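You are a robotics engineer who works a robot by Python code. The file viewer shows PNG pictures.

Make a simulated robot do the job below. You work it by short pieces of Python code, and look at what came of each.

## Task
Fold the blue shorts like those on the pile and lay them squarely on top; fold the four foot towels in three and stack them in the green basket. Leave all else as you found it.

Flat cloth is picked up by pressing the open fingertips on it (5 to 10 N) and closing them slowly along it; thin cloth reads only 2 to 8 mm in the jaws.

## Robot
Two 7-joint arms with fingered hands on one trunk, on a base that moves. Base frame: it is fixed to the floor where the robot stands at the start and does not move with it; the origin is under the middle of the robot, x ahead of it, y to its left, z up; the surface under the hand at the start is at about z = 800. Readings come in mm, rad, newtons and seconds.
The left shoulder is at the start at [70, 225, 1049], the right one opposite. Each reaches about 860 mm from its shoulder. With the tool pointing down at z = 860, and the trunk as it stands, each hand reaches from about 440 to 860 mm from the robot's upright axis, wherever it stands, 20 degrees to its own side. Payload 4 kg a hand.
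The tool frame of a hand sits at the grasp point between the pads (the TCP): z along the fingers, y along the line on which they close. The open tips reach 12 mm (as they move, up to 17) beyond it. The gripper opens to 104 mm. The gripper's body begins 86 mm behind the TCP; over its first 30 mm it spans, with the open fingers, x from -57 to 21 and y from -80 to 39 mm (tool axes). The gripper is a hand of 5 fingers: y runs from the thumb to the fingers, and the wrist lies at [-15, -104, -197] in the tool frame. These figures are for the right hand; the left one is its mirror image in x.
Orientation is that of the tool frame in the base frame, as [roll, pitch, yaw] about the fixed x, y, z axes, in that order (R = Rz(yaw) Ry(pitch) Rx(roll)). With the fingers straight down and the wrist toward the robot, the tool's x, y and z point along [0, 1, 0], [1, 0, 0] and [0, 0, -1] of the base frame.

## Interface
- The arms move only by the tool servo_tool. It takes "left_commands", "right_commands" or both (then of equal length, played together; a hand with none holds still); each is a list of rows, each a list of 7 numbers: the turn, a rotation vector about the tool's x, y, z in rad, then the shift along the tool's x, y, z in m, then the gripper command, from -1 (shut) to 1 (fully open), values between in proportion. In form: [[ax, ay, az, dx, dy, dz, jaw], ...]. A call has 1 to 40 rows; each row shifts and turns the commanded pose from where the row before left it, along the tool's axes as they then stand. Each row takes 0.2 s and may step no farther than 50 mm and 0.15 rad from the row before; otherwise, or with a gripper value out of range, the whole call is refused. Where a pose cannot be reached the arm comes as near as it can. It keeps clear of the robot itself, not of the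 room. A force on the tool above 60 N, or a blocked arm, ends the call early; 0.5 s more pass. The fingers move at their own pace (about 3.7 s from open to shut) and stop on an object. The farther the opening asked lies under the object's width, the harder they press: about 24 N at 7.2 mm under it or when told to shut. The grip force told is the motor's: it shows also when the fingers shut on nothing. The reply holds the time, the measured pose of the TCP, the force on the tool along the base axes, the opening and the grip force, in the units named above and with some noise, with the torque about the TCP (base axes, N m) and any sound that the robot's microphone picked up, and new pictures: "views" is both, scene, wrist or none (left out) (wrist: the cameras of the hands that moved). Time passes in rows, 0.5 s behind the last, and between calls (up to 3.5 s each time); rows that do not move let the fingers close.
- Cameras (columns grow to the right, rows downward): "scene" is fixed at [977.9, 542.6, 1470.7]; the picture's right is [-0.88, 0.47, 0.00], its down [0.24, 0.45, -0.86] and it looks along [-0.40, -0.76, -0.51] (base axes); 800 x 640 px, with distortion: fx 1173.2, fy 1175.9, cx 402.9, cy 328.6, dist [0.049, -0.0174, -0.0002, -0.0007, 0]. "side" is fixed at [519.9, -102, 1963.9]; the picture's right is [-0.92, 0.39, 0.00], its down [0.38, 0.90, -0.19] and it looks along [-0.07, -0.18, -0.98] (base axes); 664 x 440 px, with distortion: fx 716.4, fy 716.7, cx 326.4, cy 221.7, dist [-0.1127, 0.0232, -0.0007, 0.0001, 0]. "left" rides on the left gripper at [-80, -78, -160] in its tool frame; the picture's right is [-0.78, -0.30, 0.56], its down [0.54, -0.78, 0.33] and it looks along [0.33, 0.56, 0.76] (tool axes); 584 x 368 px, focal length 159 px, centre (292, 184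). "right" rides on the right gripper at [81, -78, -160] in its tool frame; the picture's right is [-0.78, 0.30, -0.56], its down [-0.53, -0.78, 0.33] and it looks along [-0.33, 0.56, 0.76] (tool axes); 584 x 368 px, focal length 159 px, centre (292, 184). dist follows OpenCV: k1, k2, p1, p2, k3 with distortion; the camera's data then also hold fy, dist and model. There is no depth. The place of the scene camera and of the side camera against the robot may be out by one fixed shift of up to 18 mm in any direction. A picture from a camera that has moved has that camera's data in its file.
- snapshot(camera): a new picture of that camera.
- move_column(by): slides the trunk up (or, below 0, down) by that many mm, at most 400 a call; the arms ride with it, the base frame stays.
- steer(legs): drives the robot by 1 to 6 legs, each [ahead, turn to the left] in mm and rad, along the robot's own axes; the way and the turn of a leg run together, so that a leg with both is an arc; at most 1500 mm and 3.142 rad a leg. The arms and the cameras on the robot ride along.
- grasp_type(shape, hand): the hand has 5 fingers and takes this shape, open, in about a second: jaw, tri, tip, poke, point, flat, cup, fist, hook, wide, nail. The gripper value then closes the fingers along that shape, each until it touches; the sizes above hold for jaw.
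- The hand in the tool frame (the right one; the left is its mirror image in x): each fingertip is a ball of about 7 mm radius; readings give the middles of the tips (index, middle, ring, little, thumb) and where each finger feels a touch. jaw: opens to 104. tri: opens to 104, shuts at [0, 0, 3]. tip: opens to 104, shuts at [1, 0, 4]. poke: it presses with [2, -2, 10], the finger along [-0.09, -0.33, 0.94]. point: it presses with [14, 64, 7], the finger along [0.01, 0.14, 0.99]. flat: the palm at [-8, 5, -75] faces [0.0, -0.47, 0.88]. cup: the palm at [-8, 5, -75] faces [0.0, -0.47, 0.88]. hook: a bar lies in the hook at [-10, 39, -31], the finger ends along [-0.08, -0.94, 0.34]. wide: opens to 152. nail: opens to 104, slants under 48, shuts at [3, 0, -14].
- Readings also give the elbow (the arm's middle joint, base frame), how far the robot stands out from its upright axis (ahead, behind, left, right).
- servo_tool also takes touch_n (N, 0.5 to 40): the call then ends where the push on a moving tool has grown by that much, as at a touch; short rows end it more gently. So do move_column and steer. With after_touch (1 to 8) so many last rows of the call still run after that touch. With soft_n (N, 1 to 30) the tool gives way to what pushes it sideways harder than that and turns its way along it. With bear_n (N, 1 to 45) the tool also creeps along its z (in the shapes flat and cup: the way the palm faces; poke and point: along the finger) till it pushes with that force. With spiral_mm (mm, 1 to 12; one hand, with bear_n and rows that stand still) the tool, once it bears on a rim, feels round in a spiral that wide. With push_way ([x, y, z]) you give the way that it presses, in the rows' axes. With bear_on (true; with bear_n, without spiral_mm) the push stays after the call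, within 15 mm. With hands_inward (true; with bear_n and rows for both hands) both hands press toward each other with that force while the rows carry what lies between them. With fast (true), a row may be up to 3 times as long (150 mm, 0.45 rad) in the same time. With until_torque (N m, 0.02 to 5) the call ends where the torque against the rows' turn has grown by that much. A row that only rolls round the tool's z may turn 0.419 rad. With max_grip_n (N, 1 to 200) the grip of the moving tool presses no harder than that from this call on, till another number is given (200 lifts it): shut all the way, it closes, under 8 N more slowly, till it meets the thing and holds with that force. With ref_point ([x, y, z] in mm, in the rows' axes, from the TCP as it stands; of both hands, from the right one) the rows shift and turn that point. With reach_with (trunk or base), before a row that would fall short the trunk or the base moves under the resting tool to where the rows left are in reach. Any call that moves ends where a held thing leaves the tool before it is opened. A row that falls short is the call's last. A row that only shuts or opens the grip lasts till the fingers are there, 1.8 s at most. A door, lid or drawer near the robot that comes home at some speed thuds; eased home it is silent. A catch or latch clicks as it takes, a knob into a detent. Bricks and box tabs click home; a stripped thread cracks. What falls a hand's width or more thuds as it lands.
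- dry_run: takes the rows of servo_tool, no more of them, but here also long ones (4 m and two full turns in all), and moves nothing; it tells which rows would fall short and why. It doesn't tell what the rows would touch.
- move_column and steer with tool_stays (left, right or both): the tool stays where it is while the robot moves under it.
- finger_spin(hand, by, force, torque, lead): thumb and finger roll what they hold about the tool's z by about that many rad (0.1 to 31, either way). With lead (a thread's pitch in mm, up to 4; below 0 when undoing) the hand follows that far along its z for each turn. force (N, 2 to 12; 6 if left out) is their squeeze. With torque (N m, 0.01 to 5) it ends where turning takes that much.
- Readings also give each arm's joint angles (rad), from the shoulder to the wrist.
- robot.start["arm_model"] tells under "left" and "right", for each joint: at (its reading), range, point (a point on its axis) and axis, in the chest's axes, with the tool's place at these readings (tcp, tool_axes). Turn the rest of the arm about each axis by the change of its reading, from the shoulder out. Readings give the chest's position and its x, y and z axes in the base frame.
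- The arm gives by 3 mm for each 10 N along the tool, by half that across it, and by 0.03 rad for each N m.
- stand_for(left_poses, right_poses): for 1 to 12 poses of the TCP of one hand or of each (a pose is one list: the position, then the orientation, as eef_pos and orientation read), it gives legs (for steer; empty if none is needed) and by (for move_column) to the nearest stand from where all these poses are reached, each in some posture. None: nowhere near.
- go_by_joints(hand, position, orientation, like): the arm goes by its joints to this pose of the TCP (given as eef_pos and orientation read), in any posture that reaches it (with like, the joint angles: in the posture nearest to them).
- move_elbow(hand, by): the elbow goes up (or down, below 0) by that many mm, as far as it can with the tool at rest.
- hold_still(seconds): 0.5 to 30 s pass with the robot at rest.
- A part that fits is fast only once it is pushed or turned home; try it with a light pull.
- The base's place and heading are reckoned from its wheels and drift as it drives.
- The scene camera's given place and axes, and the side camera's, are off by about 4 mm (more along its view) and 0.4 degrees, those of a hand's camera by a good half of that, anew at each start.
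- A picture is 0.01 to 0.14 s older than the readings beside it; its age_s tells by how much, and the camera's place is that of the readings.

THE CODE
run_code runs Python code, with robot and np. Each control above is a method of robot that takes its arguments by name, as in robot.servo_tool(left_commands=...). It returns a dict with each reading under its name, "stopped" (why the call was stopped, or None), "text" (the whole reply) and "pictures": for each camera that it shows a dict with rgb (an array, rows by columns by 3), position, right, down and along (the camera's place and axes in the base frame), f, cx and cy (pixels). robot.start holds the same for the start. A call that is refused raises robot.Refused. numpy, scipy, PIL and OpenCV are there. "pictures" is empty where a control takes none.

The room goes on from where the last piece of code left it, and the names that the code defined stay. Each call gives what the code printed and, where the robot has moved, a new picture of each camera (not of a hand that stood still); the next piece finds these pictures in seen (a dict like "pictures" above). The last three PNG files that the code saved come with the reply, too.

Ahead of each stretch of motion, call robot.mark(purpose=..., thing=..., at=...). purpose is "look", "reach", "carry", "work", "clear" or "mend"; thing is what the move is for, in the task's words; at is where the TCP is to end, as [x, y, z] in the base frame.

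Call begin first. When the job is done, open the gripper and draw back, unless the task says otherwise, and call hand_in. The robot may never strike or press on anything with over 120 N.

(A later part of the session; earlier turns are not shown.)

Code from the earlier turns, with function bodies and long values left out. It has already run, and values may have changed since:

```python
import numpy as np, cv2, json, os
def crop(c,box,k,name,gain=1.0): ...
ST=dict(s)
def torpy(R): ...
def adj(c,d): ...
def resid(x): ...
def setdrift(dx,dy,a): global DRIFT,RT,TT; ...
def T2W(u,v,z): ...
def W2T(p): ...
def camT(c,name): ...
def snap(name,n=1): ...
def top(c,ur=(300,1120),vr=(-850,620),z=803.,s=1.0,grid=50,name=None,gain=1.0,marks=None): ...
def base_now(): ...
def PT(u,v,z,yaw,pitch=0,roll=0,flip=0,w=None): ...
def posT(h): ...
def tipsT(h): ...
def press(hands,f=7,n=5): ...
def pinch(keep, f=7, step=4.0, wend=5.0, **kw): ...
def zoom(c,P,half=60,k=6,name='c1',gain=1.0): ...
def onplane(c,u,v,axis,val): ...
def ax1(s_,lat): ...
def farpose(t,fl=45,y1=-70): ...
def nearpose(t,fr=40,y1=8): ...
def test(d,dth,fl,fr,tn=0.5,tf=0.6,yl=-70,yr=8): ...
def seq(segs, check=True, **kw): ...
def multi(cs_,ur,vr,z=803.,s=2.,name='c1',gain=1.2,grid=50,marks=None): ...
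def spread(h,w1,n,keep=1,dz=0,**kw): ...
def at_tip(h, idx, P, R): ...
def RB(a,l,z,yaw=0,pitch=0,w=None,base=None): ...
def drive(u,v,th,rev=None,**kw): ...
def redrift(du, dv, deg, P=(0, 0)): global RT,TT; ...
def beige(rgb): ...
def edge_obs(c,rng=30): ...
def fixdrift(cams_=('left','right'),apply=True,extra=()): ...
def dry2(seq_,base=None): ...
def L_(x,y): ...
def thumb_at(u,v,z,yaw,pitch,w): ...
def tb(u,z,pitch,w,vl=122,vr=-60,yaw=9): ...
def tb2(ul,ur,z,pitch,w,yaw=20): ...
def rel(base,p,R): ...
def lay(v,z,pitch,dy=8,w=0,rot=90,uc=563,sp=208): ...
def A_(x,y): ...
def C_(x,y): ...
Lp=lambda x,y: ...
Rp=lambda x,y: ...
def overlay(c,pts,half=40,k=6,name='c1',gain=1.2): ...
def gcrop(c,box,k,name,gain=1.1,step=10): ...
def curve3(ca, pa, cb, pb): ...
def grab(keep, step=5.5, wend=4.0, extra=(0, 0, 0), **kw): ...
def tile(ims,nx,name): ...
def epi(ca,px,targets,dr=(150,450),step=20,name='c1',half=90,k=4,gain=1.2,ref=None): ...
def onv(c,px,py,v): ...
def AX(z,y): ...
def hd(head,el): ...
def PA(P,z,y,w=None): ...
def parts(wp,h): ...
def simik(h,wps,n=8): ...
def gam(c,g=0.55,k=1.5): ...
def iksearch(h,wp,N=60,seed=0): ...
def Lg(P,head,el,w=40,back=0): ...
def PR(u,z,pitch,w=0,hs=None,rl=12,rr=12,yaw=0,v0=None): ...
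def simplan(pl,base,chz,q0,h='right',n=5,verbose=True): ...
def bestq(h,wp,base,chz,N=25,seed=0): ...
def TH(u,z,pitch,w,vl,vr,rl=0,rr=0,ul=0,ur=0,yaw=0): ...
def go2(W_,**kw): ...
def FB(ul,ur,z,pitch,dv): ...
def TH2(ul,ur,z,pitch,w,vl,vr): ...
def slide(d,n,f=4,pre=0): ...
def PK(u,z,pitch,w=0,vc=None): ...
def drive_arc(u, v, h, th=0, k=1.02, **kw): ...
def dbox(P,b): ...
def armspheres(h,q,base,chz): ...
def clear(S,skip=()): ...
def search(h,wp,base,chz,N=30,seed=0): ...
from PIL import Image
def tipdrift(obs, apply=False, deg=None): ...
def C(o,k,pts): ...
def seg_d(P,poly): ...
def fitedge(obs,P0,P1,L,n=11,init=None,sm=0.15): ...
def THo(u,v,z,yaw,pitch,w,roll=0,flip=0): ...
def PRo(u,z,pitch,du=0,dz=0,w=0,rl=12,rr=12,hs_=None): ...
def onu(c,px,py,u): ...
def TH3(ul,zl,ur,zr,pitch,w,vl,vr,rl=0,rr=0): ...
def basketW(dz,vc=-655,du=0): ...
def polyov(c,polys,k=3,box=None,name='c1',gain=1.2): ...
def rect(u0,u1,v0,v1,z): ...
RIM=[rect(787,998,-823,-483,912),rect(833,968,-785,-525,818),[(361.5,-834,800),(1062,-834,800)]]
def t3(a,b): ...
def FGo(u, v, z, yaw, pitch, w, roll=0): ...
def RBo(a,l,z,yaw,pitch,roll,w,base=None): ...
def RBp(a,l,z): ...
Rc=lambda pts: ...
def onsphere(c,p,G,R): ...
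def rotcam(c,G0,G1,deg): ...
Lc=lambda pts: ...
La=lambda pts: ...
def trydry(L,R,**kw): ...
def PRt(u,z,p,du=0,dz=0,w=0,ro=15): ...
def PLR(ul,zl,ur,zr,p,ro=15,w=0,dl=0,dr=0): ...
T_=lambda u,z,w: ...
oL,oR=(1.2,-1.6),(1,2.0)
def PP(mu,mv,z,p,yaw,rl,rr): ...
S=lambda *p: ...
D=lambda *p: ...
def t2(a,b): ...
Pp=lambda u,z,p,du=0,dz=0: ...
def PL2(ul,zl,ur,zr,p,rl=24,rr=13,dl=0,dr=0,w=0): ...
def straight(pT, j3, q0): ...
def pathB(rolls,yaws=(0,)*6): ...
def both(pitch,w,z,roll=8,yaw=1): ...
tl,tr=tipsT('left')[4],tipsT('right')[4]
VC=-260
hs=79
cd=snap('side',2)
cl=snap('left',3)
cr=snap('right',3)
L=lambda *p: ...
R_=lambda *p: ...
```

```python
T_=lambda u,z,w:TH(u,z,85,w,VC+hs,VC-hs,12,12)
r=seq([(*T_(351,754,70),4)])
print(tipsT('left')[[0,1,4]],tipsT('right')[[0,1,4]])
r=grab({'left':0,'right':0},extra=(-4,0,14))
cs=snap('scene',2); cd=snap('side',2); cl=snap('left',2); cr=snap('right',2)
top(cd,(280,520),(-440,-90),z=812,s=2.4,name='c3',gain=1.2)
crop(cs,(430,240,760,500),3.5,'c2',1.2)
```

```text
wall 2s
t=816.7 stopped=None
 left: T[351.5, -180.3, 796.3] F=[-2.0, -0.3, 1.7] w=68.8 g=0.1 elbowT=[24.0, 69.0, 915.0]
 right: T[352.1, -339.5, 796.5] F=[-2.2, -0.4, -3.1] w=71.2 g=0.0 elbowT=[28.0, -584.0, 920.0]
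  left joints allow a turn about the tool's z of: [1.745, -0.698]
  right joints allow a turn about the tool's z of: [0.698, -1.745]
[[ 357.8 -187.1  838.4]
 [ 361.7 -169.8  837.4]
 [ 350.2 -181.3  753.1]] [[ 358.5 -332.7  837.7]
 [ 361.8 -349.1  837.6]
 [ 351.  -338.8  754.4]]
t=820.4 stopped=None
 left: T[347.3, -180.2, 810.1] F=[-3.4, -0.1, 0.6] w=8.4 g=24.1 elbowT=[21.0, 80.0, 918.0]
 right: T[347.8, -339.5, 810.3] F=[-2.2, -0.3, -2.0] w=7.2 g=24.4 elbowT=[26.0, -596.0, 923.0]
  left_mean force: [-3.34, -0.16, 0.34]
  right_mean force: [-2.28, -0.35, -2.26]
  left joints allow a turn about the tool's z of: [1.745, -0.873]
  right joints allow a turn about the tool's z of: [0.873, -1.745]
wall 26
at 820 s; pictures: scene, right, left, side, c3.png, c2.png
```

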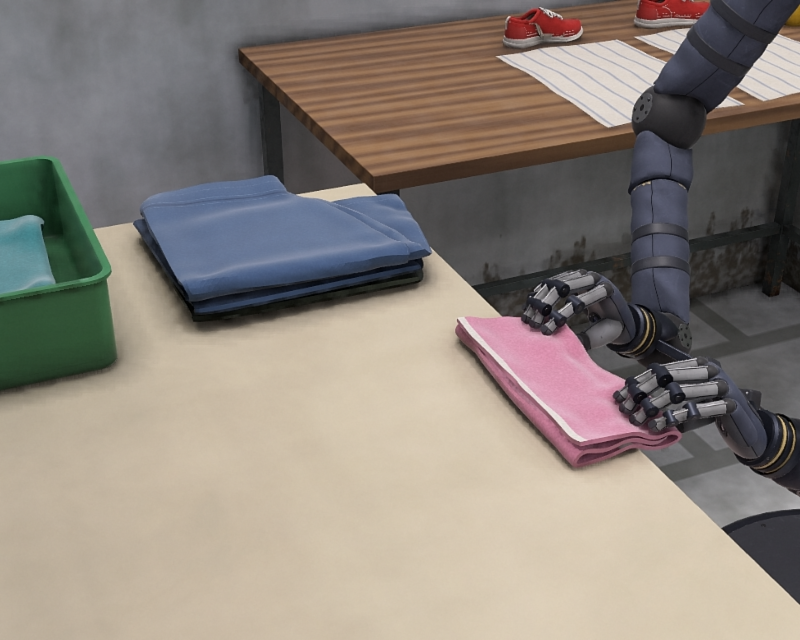

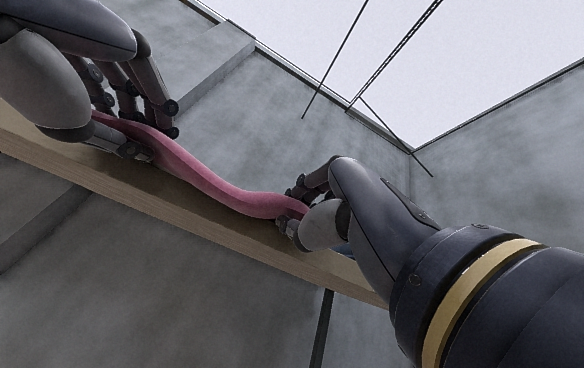

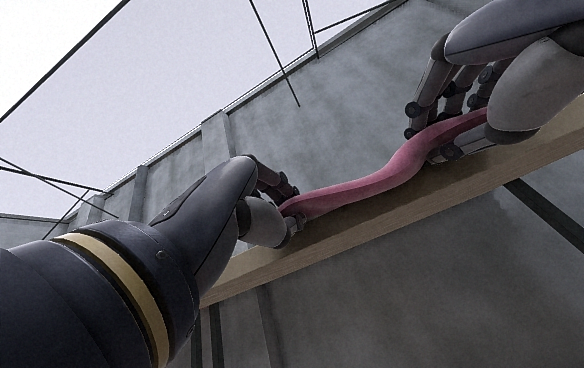

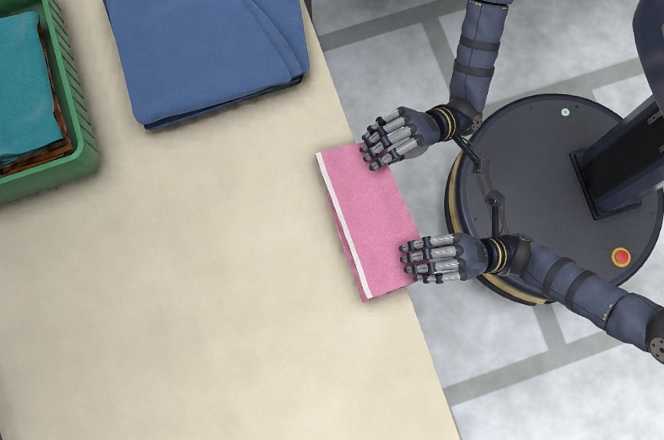

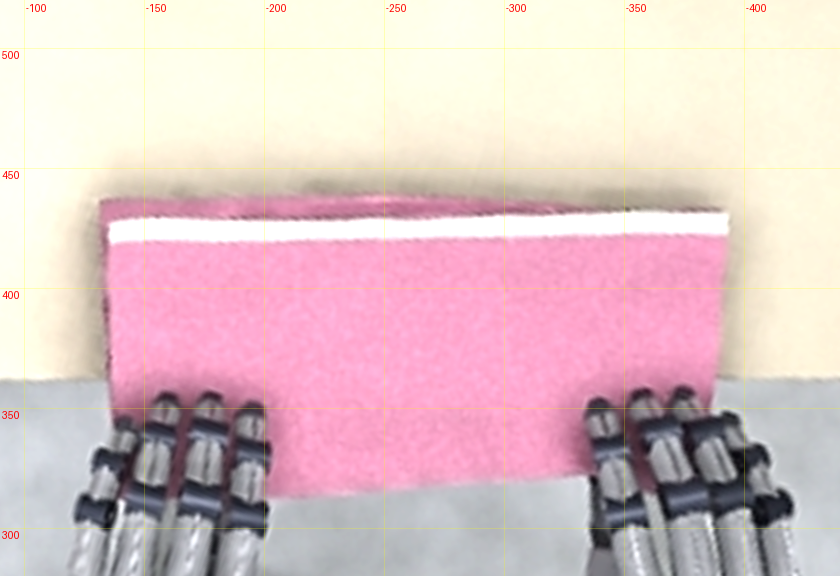

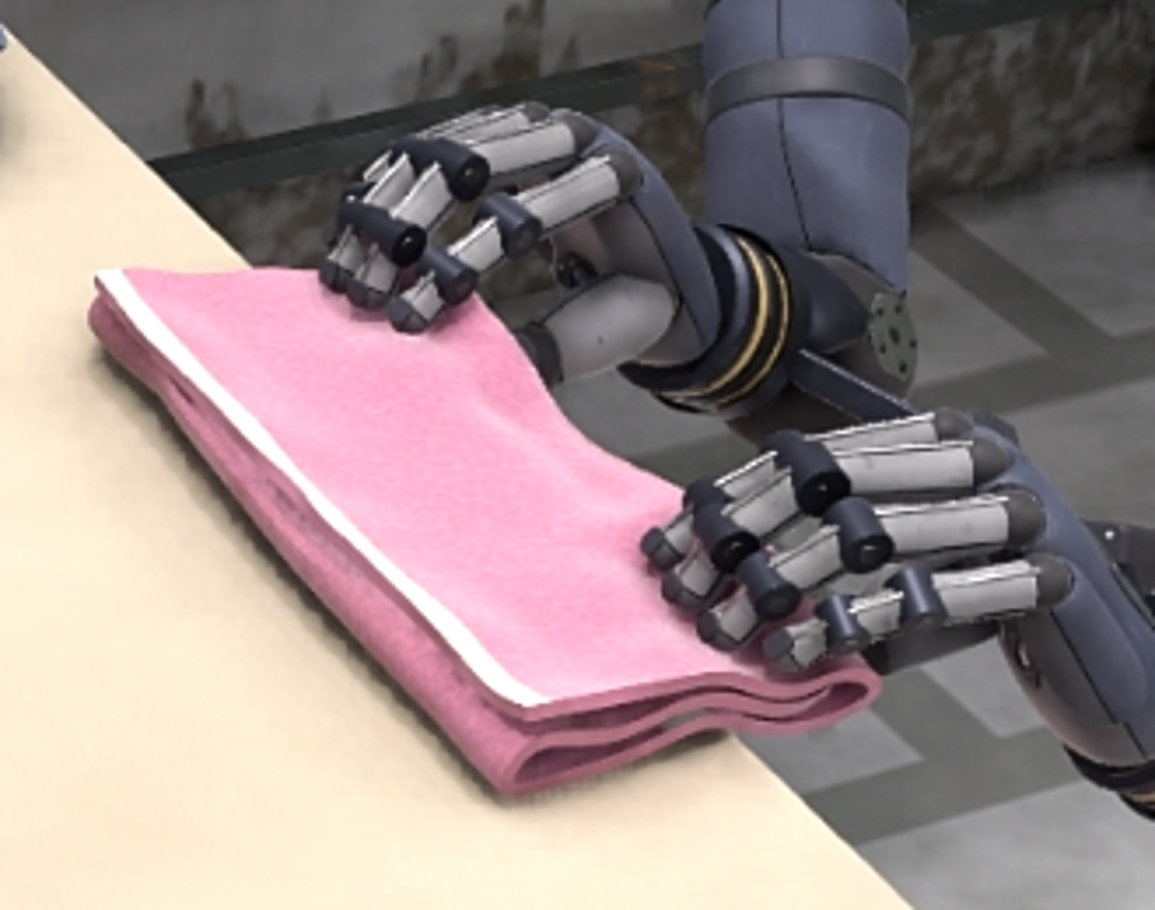

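```python
robot.mark(purpose='carry',thing='pink foot towel',at=T2W(462,VC,1065).round().tolist())
r=go2([PK(362,850,72),PK(408,950,45),PK(462,1065,25)],v=30)
cs=snap('scene',3); crop(cs,(400,60,680,380),3.5,'c1',1.3)
```

```text
rows 13, wall 26s; err {'left': [87.3, 26.8, -0.5], 'right': [88.2, 28.1, -0.6]}
t=823.5 stopped=None
 left: T[462.0, -181.0, 1064.5] F=[-2.5, -1.3, 2.3] w=3.2 g=24.0 elbowT=[164.0, 133.0, 1068.0]
 right: T[462.9, -337.7, 1064.4] F=[-1.8, 1.6, -2.2] w=0.4 g=24.0 elbowT=[161.0, -658.0, 1091.0]
  left joints allow a turn about the tool's z of: [3.84, -0.873]
  right joints allow a turn about the tool's z of: [1.047, -3.84]
at 824 s; pictures: scene, right, left, side, c1.png
```

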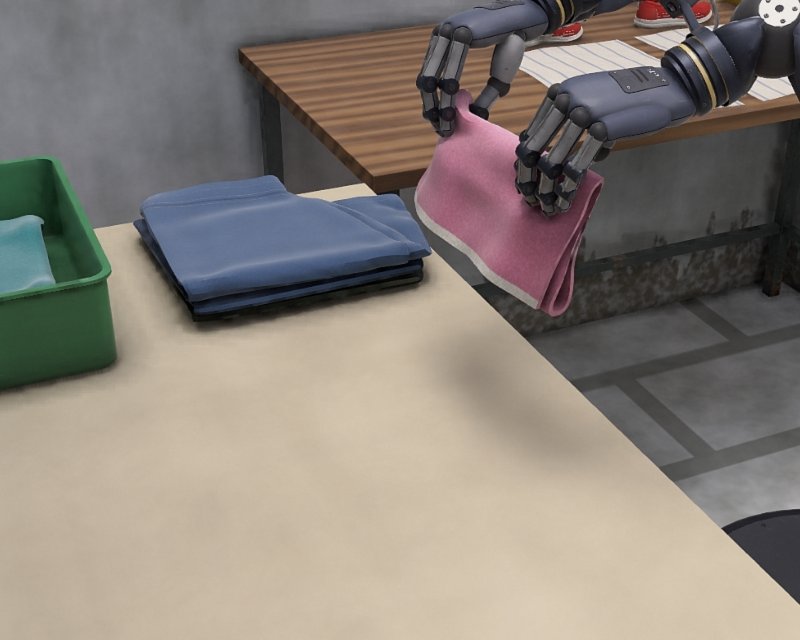

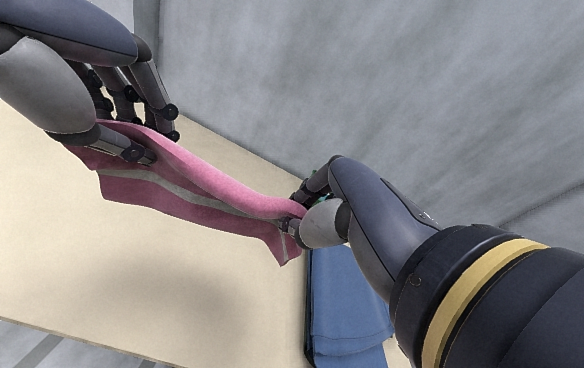

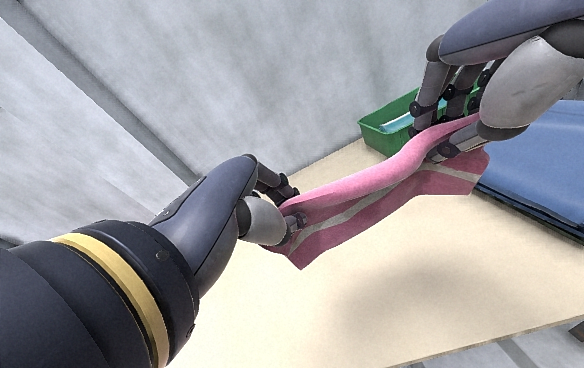

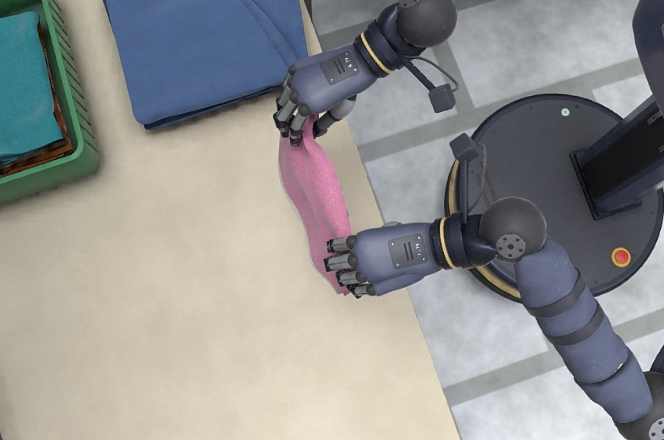

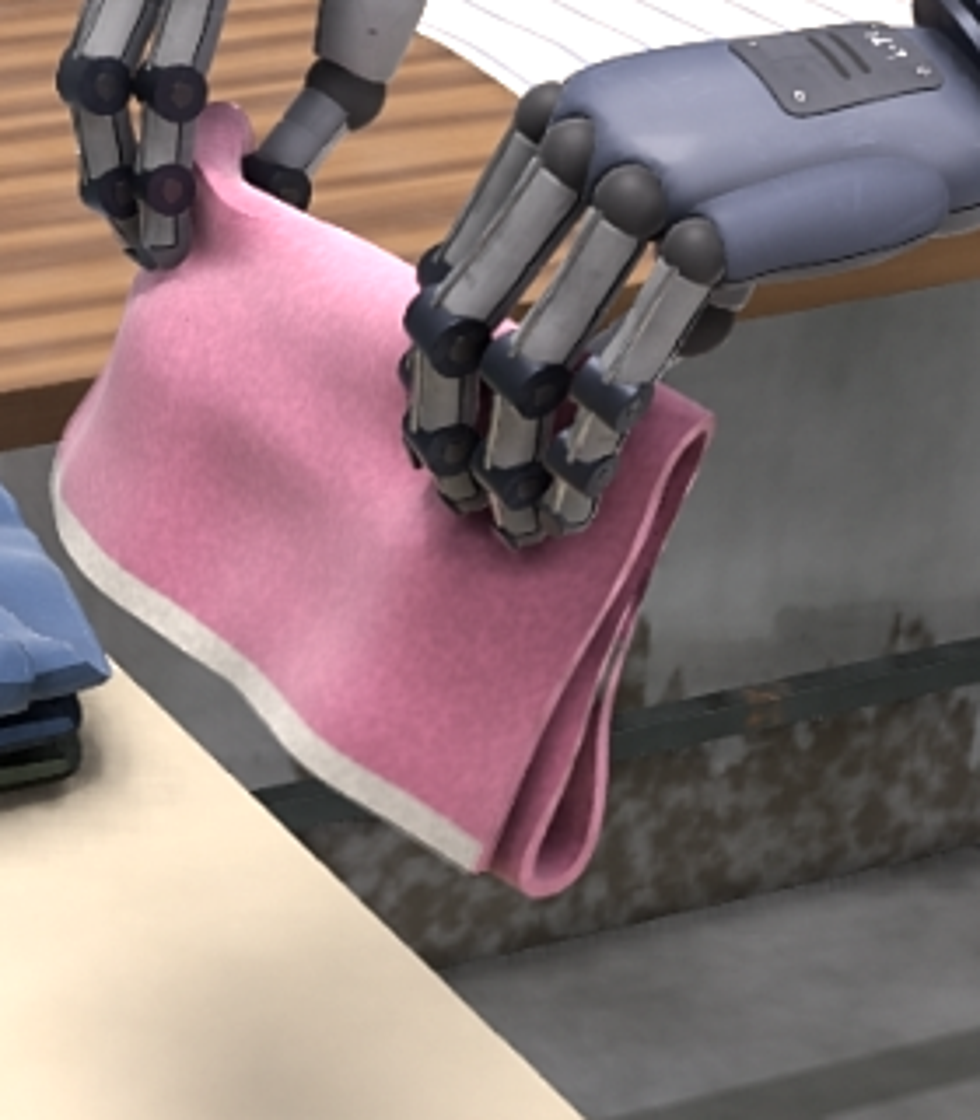

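```python
robot.mark(purpose='carry',thing='pink foot towel',at=T2W(872,-654,885).round().tolist())
r=drive(145,-595,0,rev=False)
fixdrift(apply=False)
cs=snap('scene',3); cl=snap('left',3); cr=snap('right',3); sd=snap('side',3)
a=polyov(cl,RIM,k=3,box=(290,110,570,310),name='c1',gain=1.4)
b_=polyov(cr,RIM,k=3,box=(110,130,390,340),name='c1',gain=1.4)
im=Image.new('RGB',(1680,630)); im.paste(a,(0,0)); im.paste(b_,(840,0)); im.save('/tmp/c1.png')
tl=tipsT('left'); overlay(cs,[tl[3],tl[1]],half=50,k=5,name='c2')
overlay(sd,[tl[3],tl[1]],half=45,k=6,name='c3')
```

```text
legs [[0.0, -0.81], [452.88, 0.0], [0.0, 0.84]] base (np.float64(138.6), np.float64(-593.5), np.float64(0.42)) wall 55s
t=830.8 stopped=None
 left: T[755.2, -494.1, 1064.4] F=[-1.9, -2.2, 2.4] w=3.2 g=24.0 elbowT=[447.0, -192.0, 1067.0]
 right: T[761.6, -651.5, 1063.8] F=[-0.7, 0.5, -2.0] w=0.0 g=24.0 elbowT=[471.0, -981.0, 1090.0]
drift [-40.88   7.66  -3.58] {1: (3, -1.8), 3: (3, 0.3), 5: (4, -0.3)}
at 831 s; pictures: scene, right, left, side, c1.png, c2.png, c3.png
```

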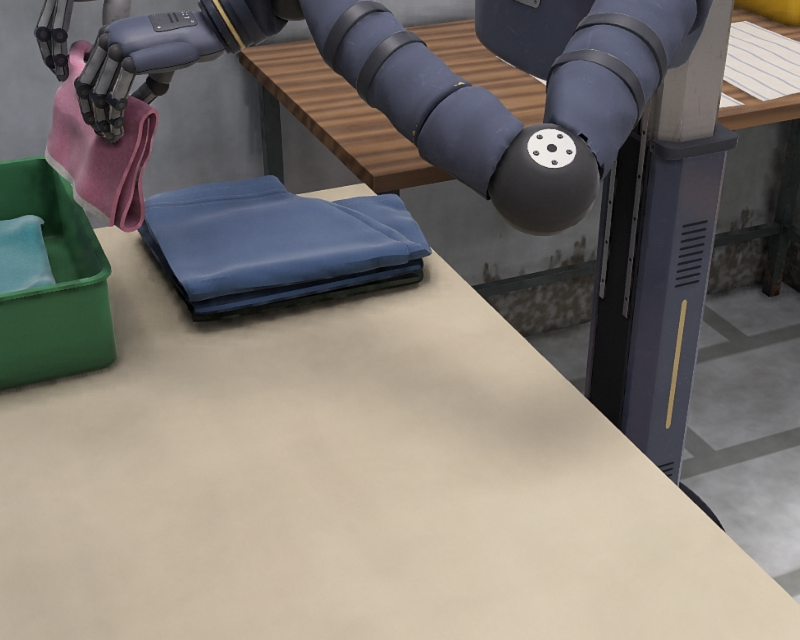

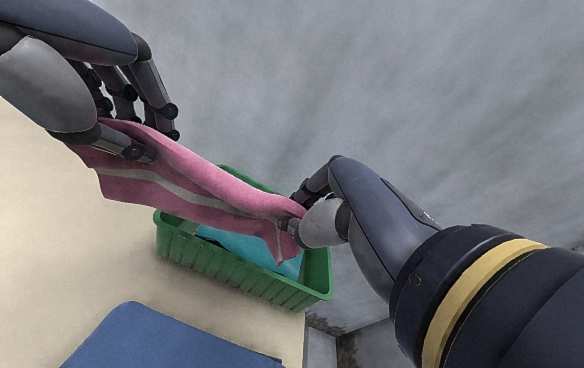

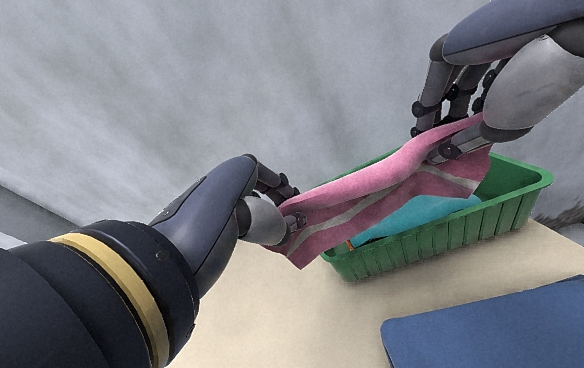

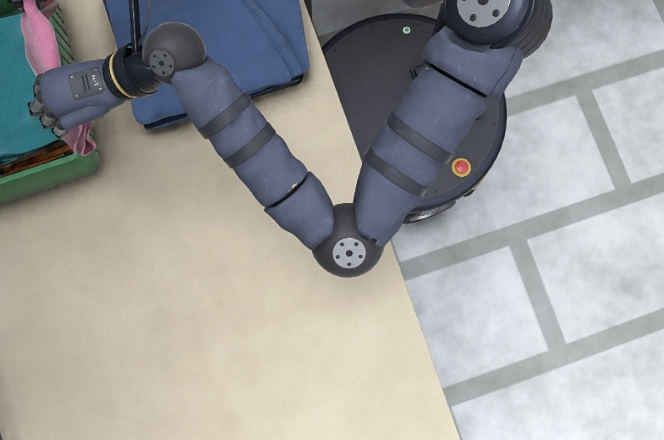

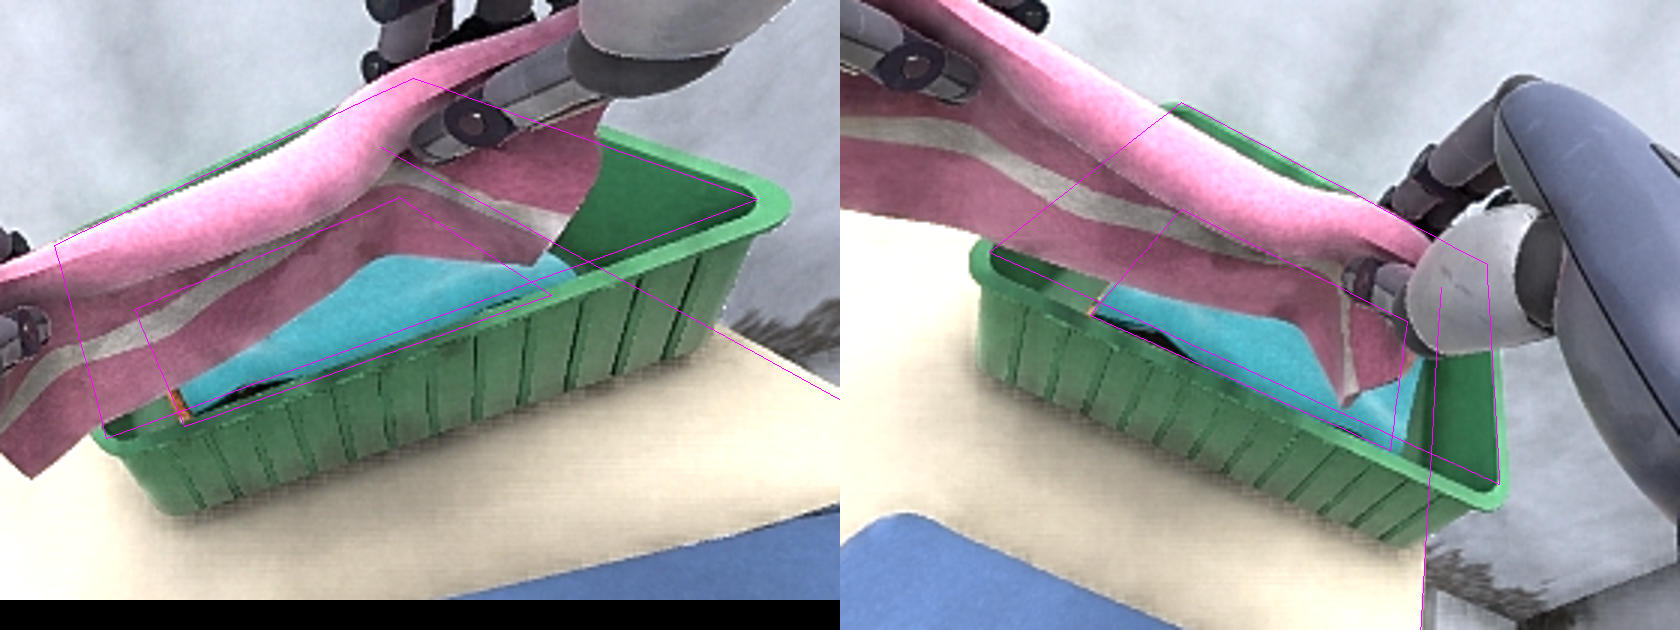

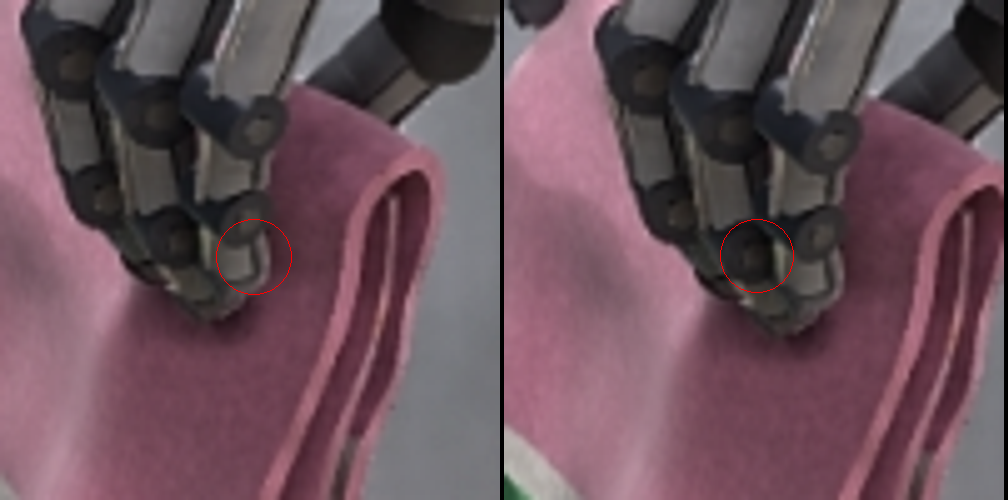

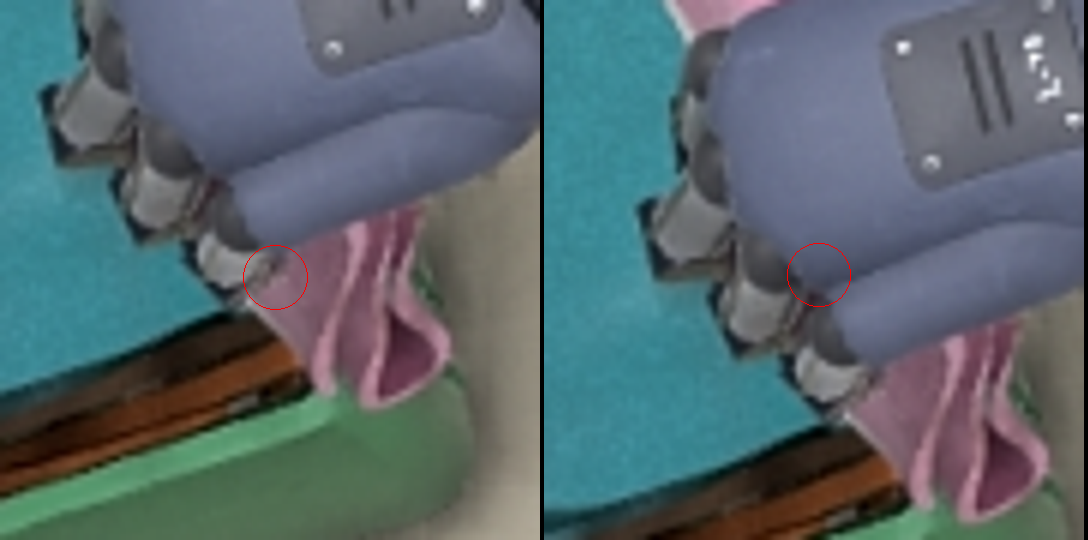

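```python
redrift(-6,-2,0)
VC=-654
W_=[PK(860,1072,25),PK(935,1050,25),PK(958,982,24)]
print(dry2(W_+[PK(959,965,23),PK(950,948,21),PK(910,918,13),PK(866,886,5)]))
r=go2(W_,v=30)
cl=snap('left',4); cr=snap('right',4)
crop(cl,(260,120,540,330),5,'c1',1.5); crop(cr,(50,120,330,330),5,'c2',1.5)
```

```text
every row is in reach
rows 12, wall 19s; err {'left': [92.9, 28.5, -0.4], 'right': [93.7, 29.5, 0.2]}
t=834.2 stopped=None
 left: T[957.6, -575.3, 981.6] F=[-2.9, -1.2, 0.7] w=2.8 g=23.8 elbowT=[522.0, -355.0, 1093.0]
 right: T[958.4, -732.3, 982.2] F=[-1.6, 1.3, -2.2] w=0.0 g=24.4 elbowT=[506.0, -925.0, 1097.0]
  left joints allow a turn about the tool's z of: [0.349, -0.873]
  right joints allow a turn about the tool's z of: [1.222, -0.175]
at 835 s; pictures: scene, right, left, side, c1.png, c2.png
```

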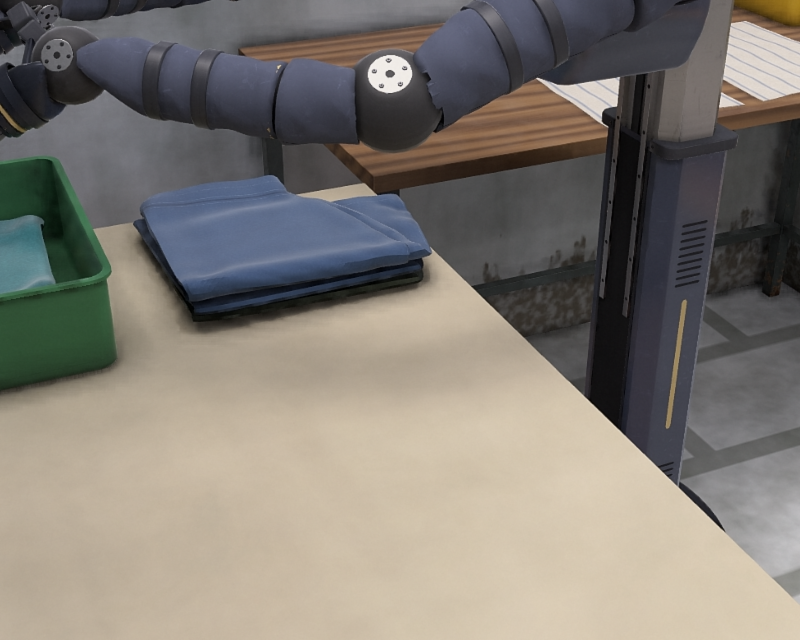

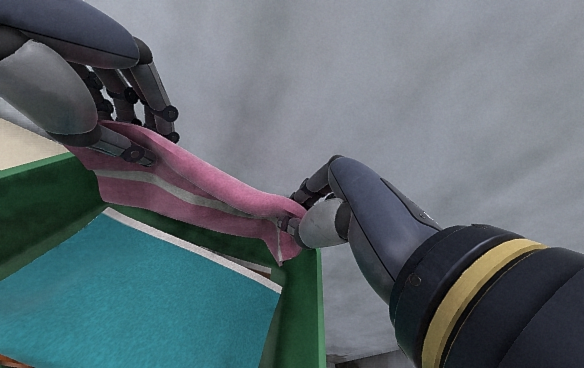

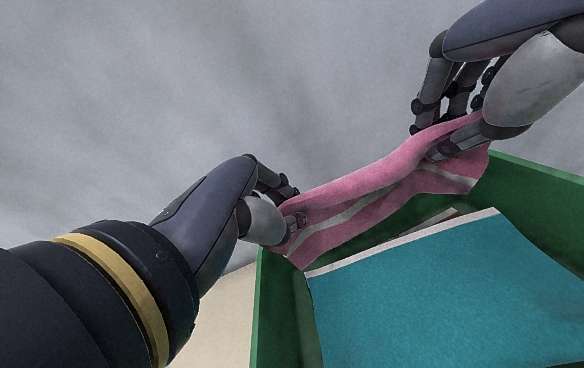

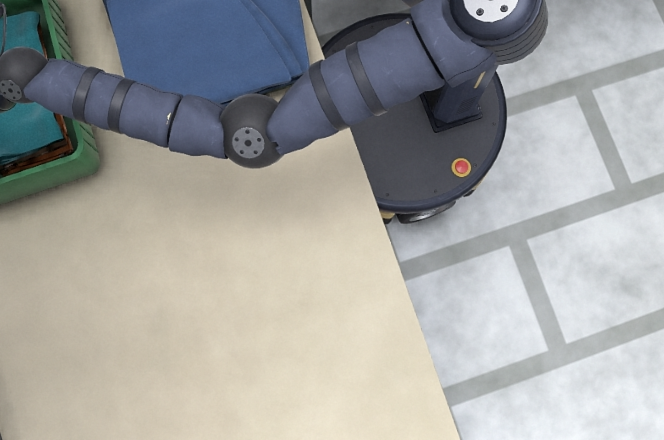

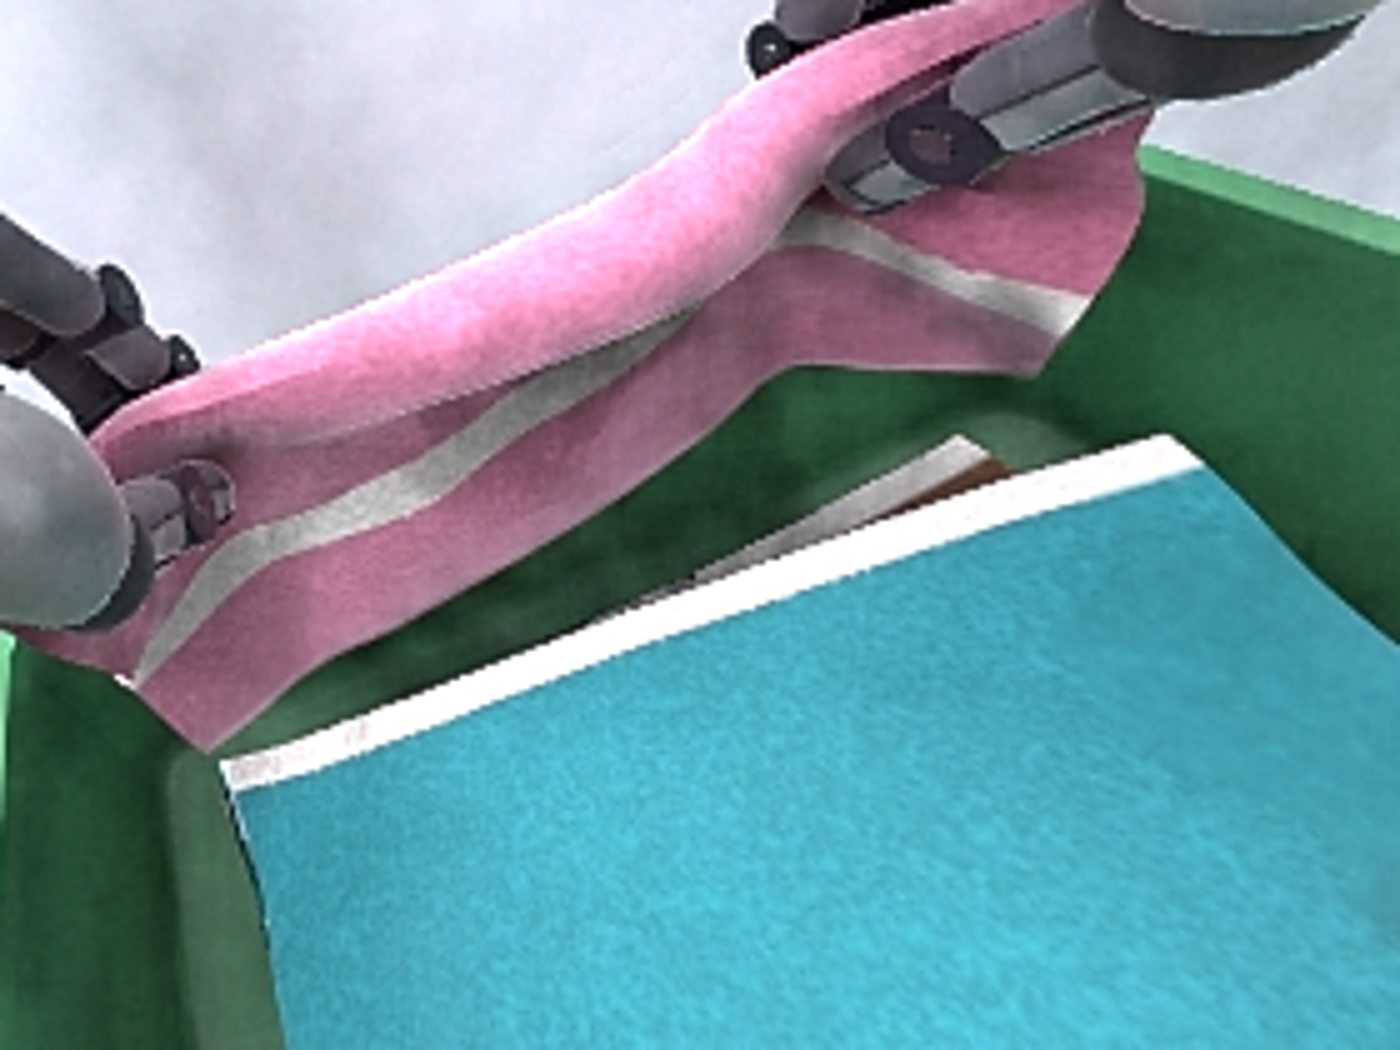

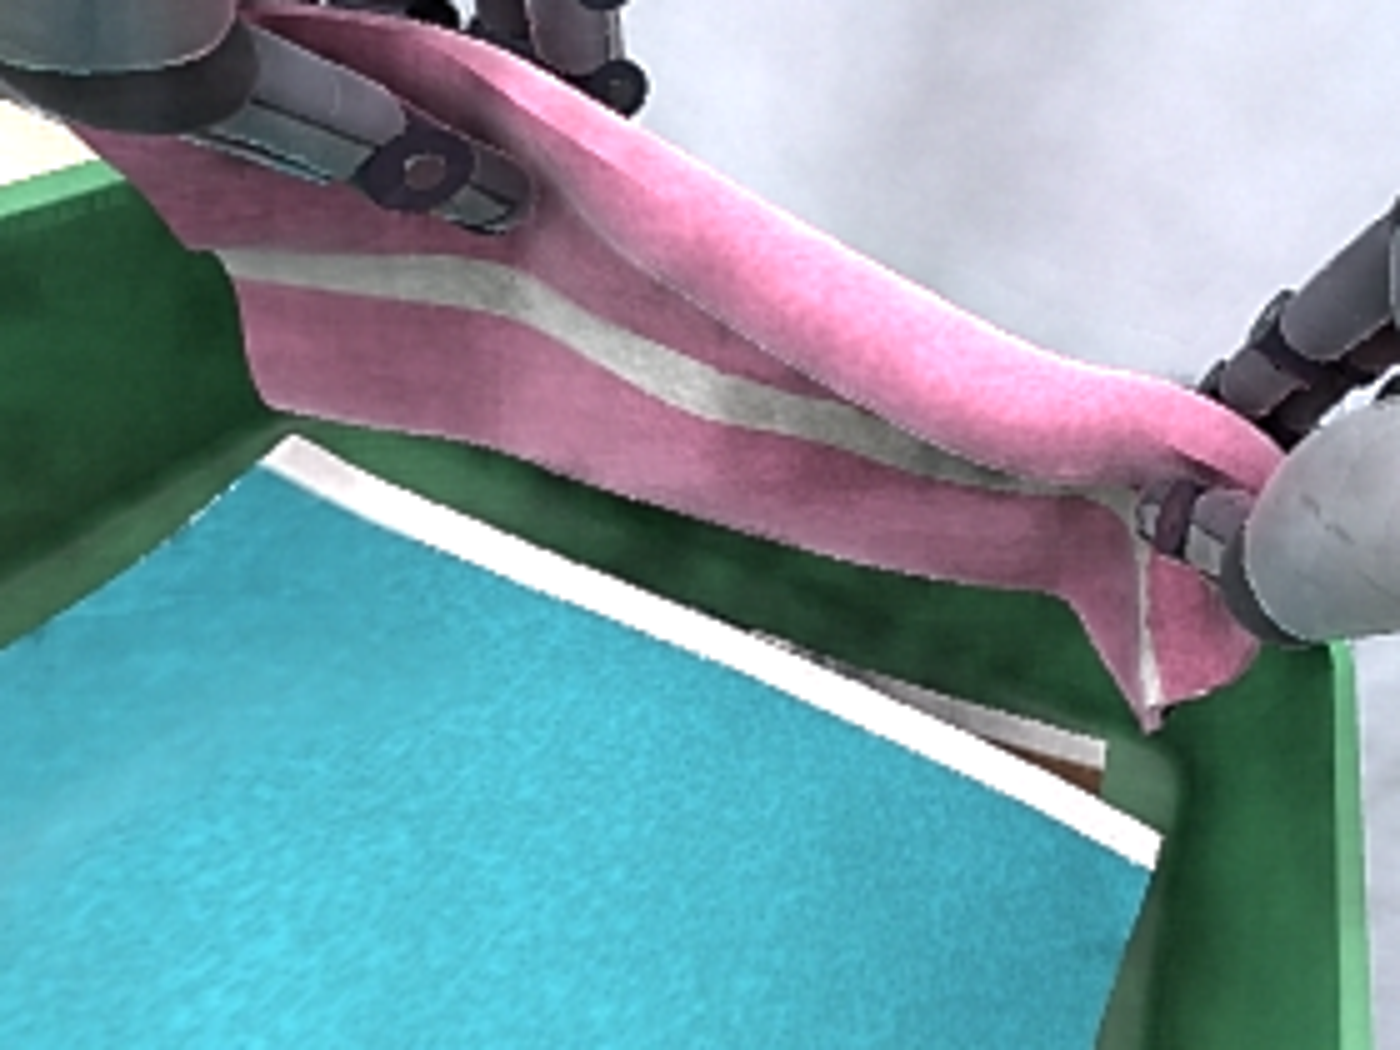

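```python
L=lambda *p:np.array(C((260,120),5,[p])[0])-oL; R_=lambda *p:np.array(C((50,120),5,[p])[0])-oR
print('pink low left',t3(L(208,752),R_(268,403)))
print('pink low right',t3(L(1037,376),R_(1150,733)))
print('pink kink',t3(L(795,367),R_(1060,597)))
print('teal far left',t3(L(220,762),R_(292,434)))
print('teal far right',t3(L(1165,433),R_(1163,833)))
print('brown far right',t3(L(958,435),R_(1105,740)))
```

```text
pink low left ([938.8, -536.4, 895.6], 0.4)
pink low right ([941.2, -762.7, 904.2], 0.3)
pink kink ([965.3, -725.2, 911.0], 0.2)
teal far left ([946.9, -531.0, 873.5], 0.2)
teal far right ([926.8, -778.2, 887.0], 0.0)
brown far right ([958.0, -762.2, 864.8], 0.0)
at 835 s; pictures: none, as the robot has not moved
```

```python
def PK2(ul,ur,z,p,w=0): return (PK(ul,z,p,w)[0],PK(ur,z,p,w)[1])
r=go2([PK2(945,938,975,23),PK2(941,933,958,22),PK2(930,923,943,19),PK2(898,893,916,12),PK2(862,858,885,5)],v=14)
cl=snap('left',4); cr=snap('right',4)
crop(cl,(250,80,520,300),5,'c1',1.6); crop(cr,(50,80,330,300),5,'c2',1.6)
sd=snap('side',3); crop(sd,(0,0,110,210),6,'c3',1.4)
```

```text
rows 13, wall 60s; err {'left': [93.0, 28.9, 1.2], 'right': [92.0, 29.2, 1.3]}
t=838.6 stopped=None
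 left: T[861.7, -574.9, 886.2] F=[0.9, -0.5, 0.6] w=2.8 g=24.0 elbowT=[499.0, -324.0, 1049.0]
 right: T[856.8, -732.7, 886.3] F=[-0.9, -1.0, -1.3] w=0.0 g=23.9 elbowT=[477.0, -959.0, 1068.0]
  left joints allow a turn about the tool's z of: [1.222, -1.047]
  right joints allow a turn about the tool's z of: [1.571, -1.222]
at 839 s; pictures: scene, right, left, side, c1.png, c2.png, c3.png
```

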